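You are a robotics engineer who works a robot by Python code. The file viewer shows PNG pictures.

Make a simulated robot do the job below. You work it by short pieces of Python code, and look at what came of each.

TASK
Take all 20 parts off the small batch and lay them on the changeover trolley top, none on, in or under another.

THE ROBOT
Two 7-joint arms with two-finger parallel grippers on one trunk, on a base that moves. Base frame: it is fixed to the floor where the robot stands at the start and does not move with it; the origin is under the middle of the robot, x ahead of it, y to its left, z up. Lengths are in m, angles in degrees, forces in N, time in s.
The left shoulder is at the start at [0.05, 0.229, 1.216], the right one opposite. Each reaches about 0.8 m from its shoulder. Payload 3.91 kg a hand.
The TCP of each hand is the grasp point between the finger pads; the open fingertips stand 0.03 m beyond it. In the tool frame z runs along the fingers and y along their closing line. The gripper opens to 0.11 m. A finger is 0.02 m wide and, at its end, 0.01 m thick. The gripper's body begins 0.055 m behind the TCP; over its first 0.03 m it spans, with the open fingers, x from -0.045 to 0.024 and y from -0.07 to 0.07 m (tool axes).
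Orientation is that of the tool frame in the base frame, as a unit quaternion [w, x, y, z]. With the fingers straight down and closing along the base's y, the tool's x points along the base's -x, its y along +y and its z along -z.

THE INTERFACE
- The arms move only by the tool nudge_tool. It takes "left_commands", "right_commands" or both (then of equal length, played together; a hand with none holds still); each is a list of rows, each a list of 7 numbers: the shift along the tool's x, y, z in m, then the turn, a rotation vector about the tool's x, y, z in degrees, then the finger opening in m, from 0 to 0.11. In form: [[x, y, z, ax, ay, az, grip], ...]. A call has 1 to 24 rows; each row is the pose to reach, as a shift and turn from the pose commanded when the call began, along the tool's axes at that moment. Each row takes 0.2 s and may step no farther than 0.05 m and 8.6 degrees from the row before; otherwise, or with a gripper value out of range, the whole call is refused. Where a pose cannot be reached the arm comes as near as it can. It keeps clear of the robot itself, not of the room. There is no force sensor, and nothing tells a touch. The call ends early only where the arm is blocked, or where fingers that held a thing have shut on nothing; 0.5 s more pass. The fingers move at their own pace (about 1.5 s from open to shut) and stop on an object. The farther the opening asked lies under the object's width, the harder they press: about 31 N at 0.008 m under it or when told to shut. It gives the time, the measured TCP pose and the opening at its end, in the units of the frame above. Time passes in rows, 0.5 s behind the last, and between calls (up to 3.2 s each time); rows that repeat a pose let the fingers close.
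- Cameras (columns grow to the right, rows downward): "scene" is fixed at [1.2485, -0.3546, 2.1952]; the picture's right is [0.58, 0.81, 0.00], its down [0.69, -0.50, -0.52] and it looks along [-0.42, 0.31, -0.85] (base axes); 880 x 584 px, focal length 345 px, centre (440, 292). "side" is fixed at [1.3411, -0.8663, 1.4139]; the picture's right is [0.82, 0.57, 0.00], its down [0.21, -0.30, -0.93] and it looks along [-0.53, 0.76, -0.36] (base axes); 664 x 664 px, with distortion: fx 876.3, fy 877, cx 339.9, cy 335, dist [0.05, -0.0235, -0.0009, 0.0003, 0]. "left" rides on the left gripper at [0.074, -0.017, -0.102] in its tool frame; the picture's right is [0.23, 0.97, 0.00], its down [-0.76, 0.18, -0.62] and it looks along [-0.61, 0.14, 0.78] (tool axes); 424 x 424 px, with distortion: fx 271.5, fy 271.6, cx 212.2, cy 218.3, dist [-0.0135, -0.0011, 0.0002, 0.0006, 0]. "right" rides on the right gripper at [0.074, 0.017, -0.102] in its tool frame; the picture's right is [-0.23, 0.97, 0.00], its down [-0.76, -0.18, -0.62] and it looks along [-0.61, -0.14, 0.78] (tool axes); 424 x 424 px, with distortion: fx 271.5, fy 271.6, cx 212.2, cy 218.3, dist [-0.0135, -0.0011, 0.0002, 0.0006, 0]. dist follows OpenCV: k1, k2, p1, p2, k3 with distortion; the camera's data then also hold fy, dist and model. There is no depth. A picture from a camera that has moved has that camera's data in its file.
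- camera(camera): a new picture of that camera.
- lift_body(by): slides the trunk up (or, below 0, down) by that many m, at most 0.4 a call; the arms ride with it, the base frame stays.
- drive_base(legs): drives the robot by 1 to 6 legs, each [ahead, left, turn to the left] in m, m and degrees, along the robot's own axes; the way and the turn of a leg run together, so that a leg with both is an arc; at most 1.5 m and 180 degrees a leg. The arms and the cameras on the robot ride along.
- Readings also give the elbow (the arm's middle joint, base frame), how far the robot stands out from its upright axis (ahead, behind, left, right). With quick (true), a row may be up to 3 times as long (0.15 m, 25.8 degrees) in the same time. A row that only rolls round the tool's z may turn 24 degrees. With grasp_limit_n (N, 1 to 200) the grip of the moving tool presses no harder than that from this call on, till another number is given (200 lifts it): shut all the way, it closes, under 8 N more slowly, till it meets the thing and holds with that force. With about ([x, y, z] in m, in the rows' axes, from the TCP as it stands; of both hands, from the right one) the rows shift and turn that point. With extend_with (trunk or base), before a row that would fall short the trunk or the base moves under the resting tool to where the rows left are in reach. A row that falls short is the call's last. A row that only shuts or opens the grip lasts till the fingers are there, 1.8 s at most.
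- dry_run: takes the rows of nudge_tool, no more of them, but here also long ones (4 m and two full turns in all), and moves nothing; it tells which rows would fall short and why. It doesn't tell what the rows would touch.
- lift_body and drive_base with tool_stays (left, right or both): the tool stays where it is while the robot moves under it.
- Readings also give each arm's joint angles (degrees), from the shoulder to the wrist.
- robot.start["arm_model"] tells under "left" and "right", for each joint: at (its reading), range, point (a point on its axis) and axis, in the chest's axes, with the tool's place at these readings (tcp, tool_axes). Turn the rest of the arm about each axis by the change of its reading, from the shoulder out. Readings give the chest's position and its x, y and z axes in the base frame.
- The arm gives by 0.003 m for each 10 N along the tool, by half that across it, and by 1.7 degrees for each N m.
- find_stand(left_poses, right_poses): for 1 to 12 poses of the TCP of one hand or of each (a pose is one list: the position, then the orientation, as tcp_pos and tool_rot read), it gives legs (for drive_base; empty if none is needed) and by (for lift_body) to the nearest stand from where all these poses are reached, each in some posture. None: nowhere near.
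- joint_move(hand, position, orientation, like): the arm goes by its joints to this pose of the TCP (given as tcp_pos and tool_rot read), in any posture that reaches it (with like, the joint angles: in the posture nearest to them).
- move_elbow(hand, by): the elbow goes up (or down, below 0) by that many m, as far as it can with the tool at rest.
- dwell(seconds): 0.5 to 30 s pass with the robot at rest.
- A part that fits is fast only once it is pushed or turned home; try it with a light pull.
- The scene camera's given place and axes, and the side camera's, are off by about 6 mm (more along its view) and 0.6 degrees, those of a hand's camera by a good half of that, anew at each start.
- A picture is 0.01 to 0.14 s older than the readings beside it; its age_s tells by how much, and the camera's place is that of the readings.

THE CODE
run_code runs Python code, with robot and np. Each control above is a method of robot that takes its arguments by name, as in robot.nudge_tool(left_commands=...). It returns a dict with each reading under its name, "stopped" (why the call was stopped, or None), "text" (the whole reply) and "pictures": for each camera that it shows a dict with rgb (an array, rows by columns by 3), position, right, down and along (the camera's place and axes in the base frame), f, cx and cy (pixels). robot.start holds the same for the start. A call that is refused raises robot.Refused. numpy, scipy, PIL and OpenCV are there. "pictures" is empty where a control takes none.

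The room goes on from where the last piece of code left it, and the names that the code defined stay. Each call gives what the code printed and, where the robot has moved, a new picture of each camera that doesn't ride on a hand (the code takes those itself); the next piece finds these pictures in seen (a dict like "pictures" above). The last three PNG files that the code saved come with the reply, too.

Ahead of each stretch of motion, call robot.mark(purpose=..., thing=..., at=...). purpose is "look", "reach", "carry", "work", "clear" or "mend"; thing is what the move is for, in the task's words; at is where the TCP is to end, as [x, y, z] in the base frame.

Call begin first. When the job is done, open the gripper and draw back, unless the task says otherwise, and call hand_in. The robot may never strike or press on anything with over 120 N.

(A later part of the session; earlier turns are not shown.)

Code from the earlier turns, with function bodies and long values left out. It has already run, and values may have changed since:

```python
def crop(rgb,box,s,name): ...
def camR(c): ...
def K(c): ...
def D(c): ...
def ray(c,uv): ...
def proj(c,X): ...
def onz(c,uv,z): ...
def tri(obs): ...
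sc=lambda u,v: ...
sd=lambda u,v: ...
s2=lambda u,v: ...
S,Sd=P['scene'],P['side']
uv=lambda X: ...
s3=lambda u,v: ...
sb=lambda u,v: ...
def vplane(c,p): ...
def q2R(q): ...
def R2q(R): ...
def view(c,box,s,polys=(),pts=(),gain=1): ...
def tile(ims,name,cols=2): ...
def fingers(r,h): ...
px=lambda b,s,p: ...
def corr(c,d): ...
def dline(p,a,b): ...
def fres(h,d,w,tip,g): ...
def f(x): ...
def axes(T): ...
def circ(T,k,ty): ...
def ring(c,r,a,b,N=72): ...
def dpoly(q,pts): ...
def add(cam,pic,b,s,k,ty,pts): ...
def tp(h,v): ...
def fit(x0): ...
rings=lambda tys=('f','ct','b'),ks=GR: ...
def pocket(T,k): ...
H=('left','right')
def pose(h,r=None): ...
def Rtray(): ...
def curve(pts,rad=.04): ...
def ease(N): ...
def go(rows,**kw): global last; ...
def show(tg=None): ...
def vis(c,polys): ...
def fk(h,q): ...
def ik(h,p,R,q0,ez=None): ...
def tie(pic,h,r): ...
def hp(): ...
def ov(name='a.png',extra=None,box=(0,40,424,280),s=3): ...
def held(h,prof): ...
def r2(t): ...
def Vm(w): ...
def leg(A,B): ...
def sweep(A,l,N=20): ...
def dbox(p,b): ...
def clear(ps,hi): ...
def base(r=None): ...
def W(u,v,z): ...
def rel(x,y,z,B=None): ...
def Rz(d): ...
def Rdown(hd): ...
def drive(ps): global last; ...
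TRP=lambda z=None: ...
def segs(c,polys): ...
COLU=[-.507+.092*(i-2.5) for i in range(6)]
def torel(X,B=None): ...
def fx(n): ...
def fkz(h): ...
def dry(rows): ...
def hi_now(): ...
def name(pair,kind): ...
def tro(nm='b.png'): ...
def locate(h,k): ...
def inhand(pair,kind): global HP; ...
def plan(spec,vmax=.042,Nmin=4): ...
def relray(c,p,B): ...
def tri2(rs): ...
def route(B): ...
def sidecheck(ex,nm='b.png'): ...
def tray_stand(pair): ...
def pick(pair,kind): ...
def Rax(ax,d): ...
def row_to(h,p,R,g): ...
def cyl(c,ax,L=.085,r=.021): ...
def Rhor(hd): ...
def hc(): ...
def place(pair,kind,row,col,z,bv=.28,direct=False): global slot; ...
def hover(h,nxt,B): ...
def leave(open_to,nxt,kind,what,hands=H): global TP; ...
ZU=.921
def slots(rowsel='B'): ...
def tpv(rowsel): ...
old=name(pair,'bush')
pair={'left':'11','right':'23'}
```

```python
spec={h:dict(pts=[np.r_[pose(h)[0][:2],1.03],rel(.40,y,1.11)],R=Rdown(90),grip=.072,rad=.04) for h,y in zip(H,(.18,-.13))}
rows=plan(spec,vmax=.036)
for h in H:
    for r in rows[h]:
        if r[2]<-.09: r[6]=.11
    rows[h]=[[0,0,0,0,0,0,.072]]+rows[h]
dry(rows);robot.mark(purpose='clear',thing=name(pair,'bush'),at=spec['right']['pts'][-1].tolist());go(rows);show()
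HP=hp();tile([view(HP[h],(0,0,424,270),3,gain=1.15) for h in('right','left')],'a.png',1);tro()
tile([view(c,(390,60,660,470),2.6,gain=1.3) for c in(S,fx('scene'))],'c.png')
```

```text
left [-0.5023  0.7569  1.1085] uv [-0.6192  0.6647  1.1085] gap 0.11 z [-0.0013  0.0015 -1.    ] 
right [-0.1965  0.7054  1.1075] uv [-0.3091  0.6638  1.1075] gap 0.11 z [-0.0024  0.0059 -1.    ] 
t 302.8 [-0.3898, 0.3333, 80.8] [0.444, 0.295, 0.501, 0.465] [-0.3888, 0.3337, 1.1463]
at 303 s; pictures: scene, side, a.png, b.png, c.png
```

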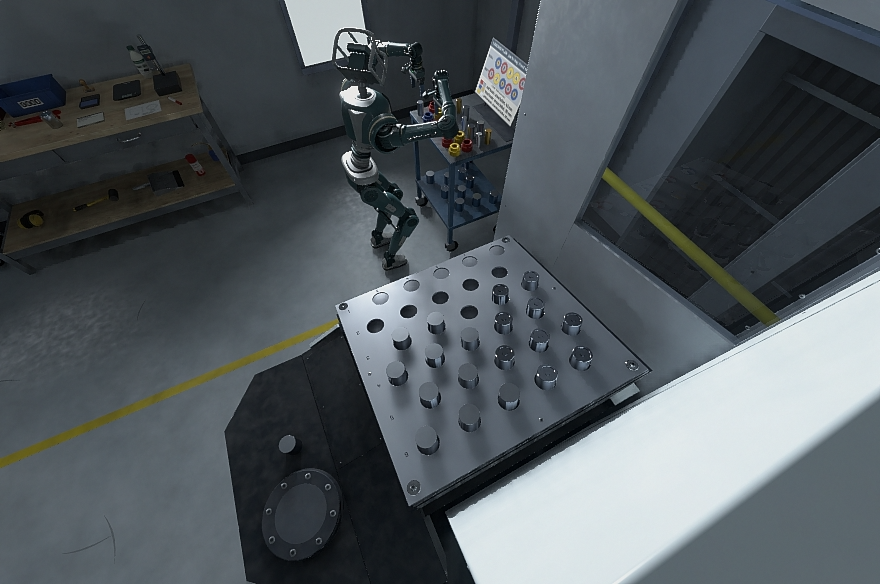

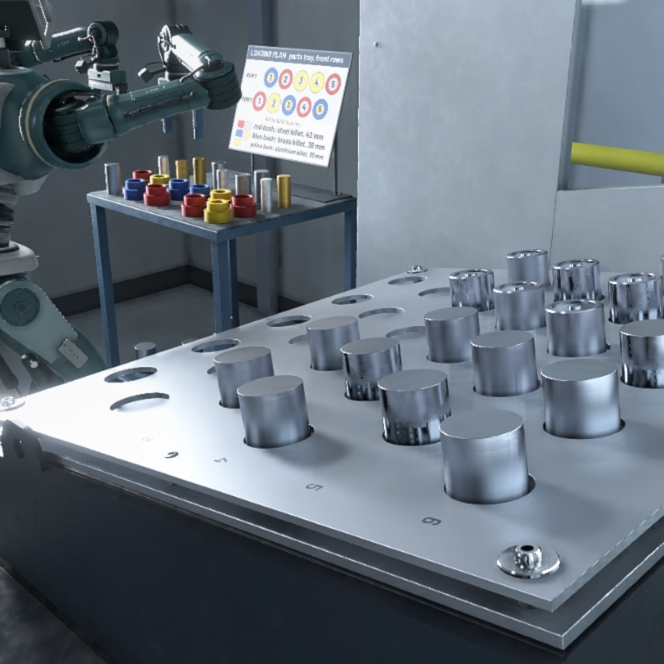

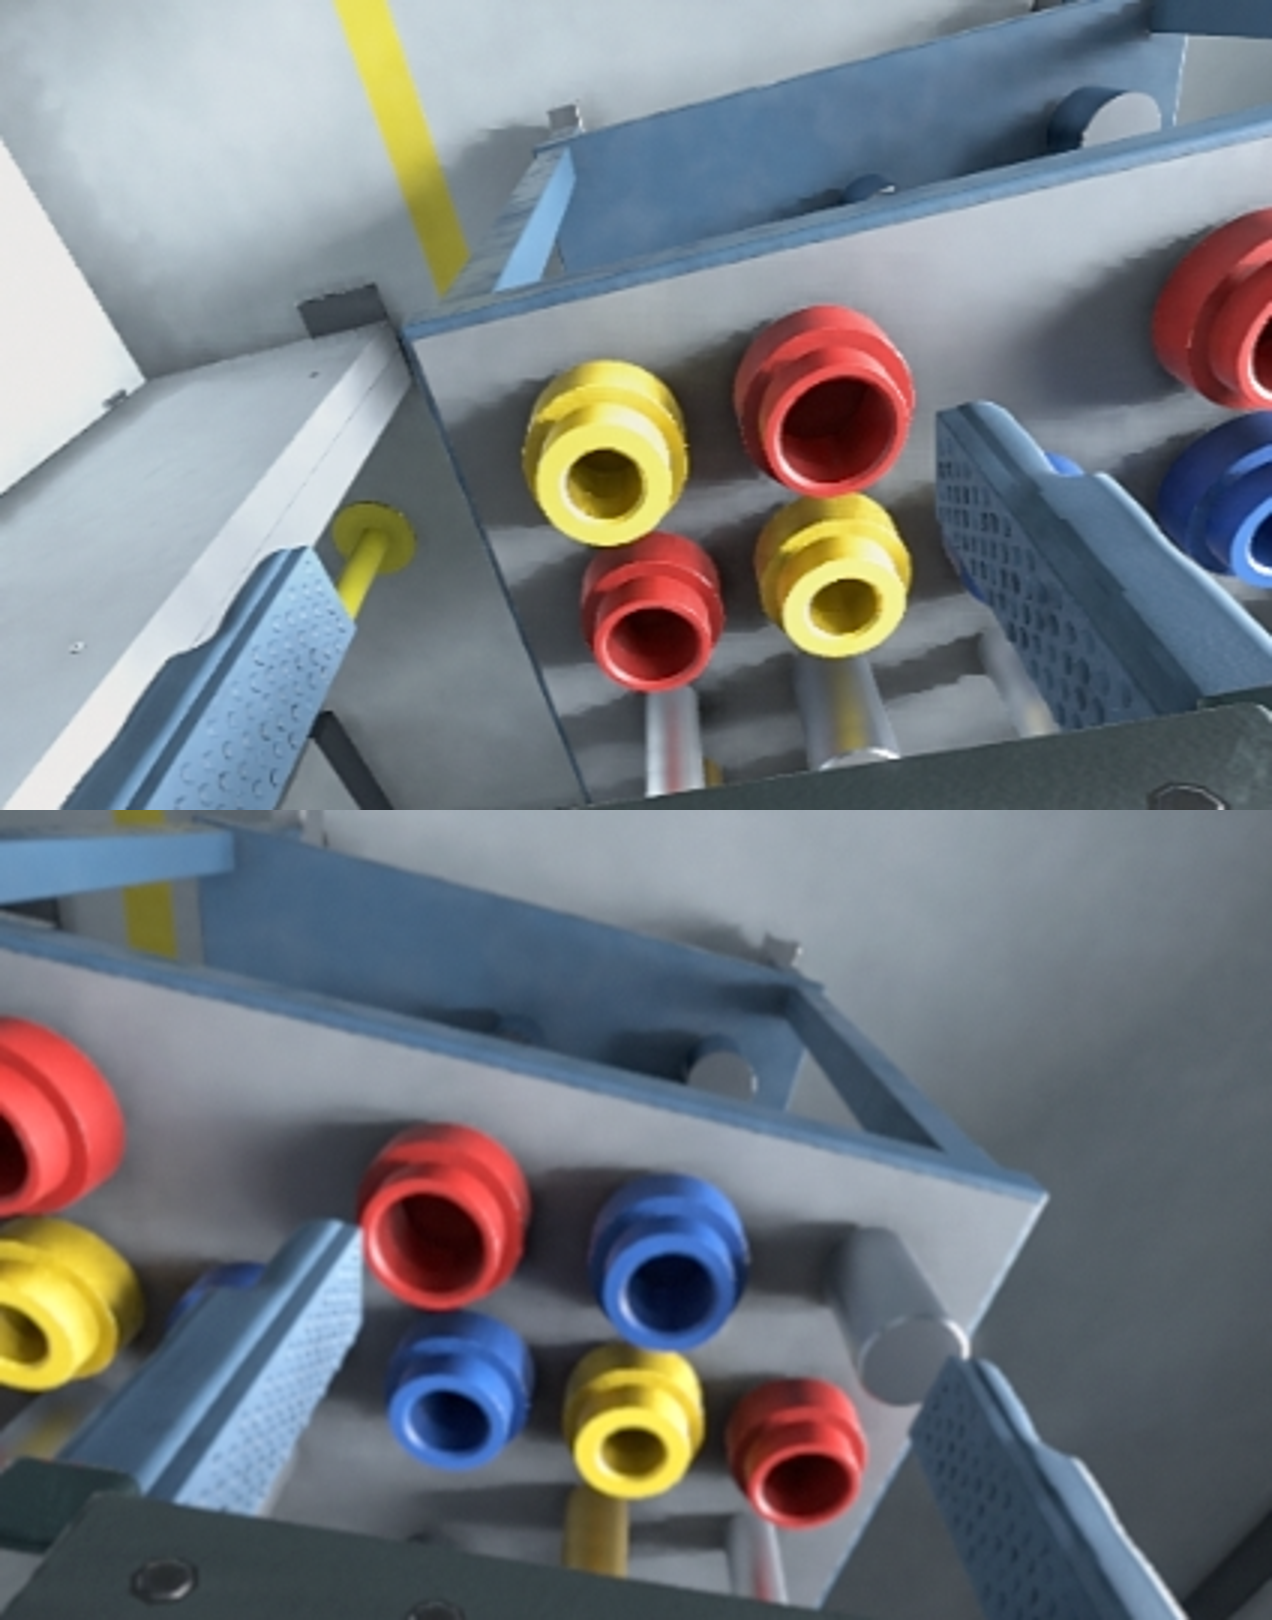

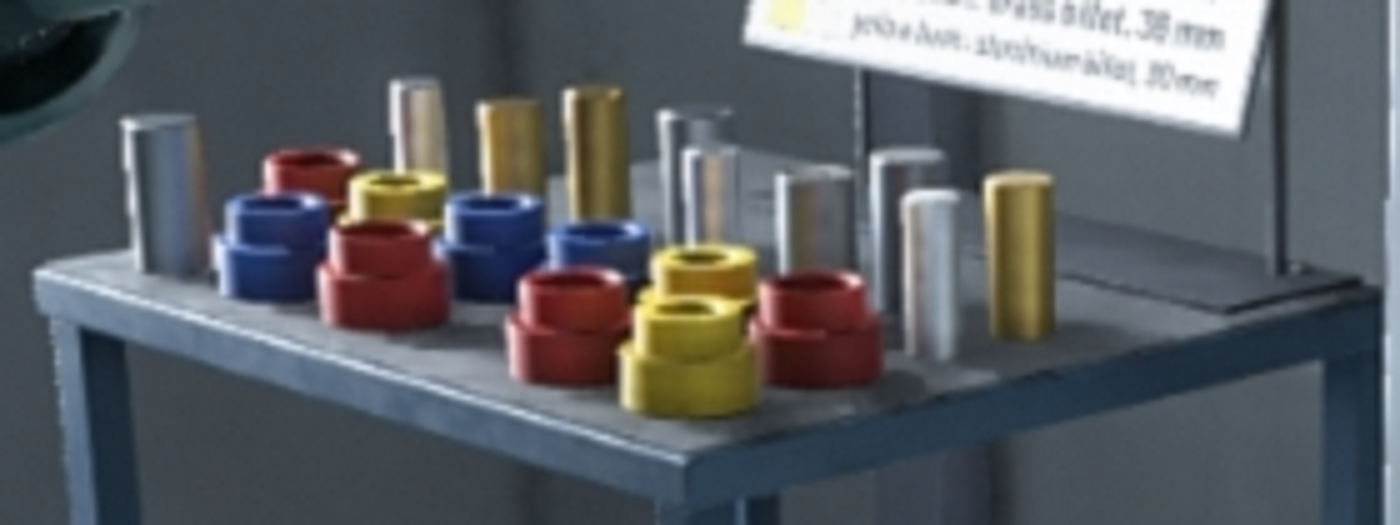

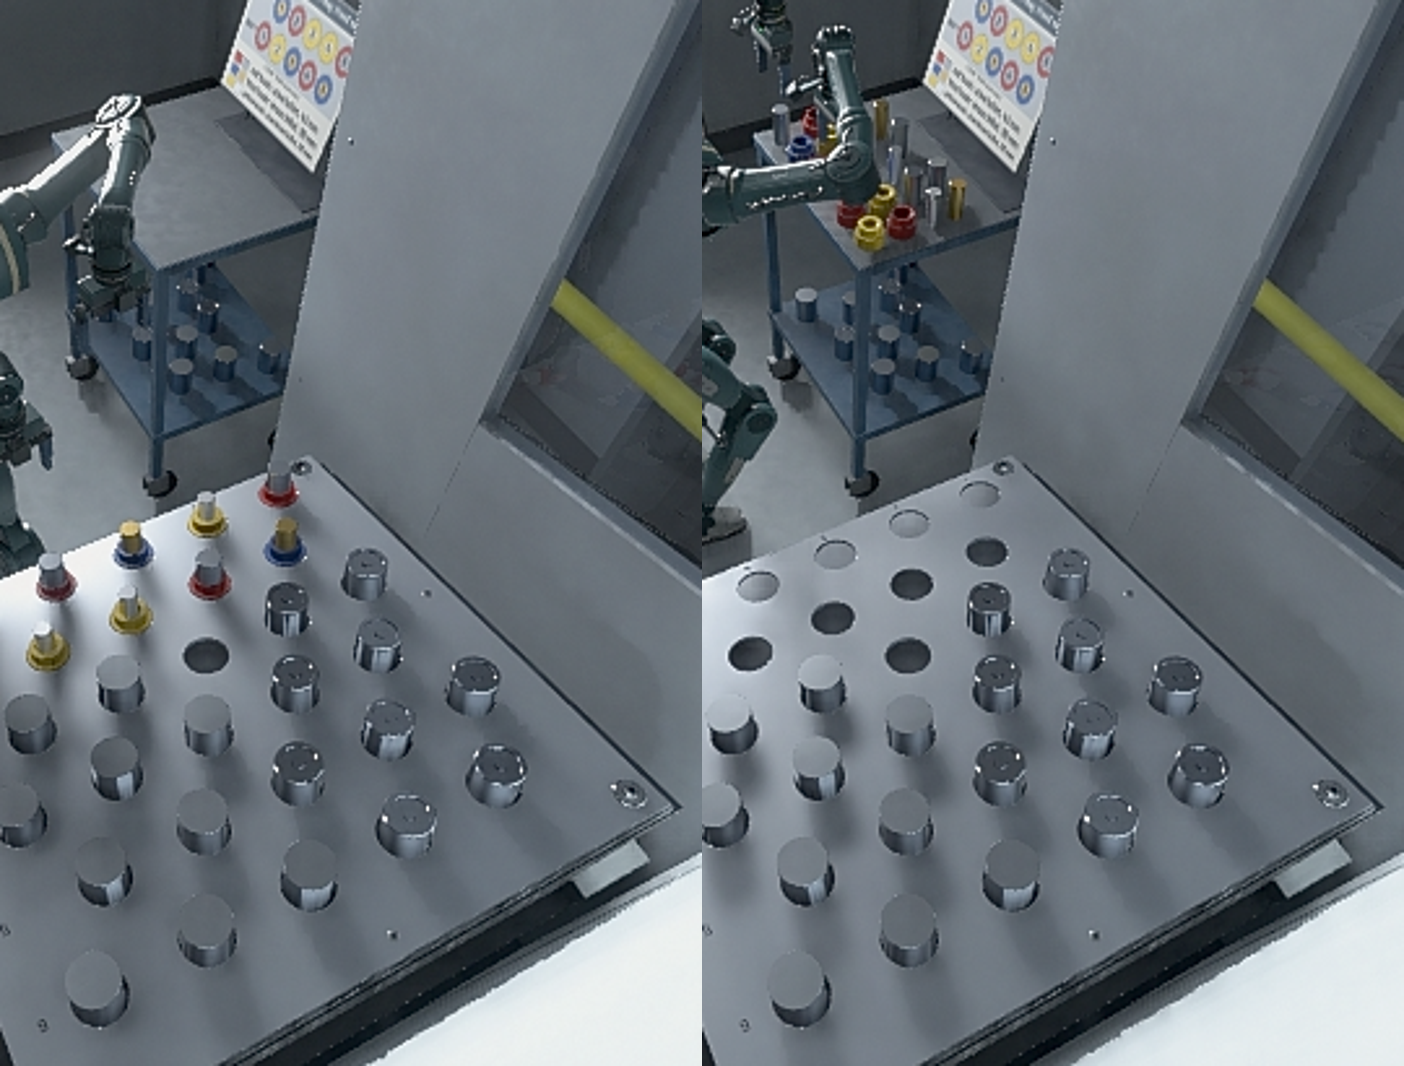

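Request:
hand_in()

```text
Handed in.
```

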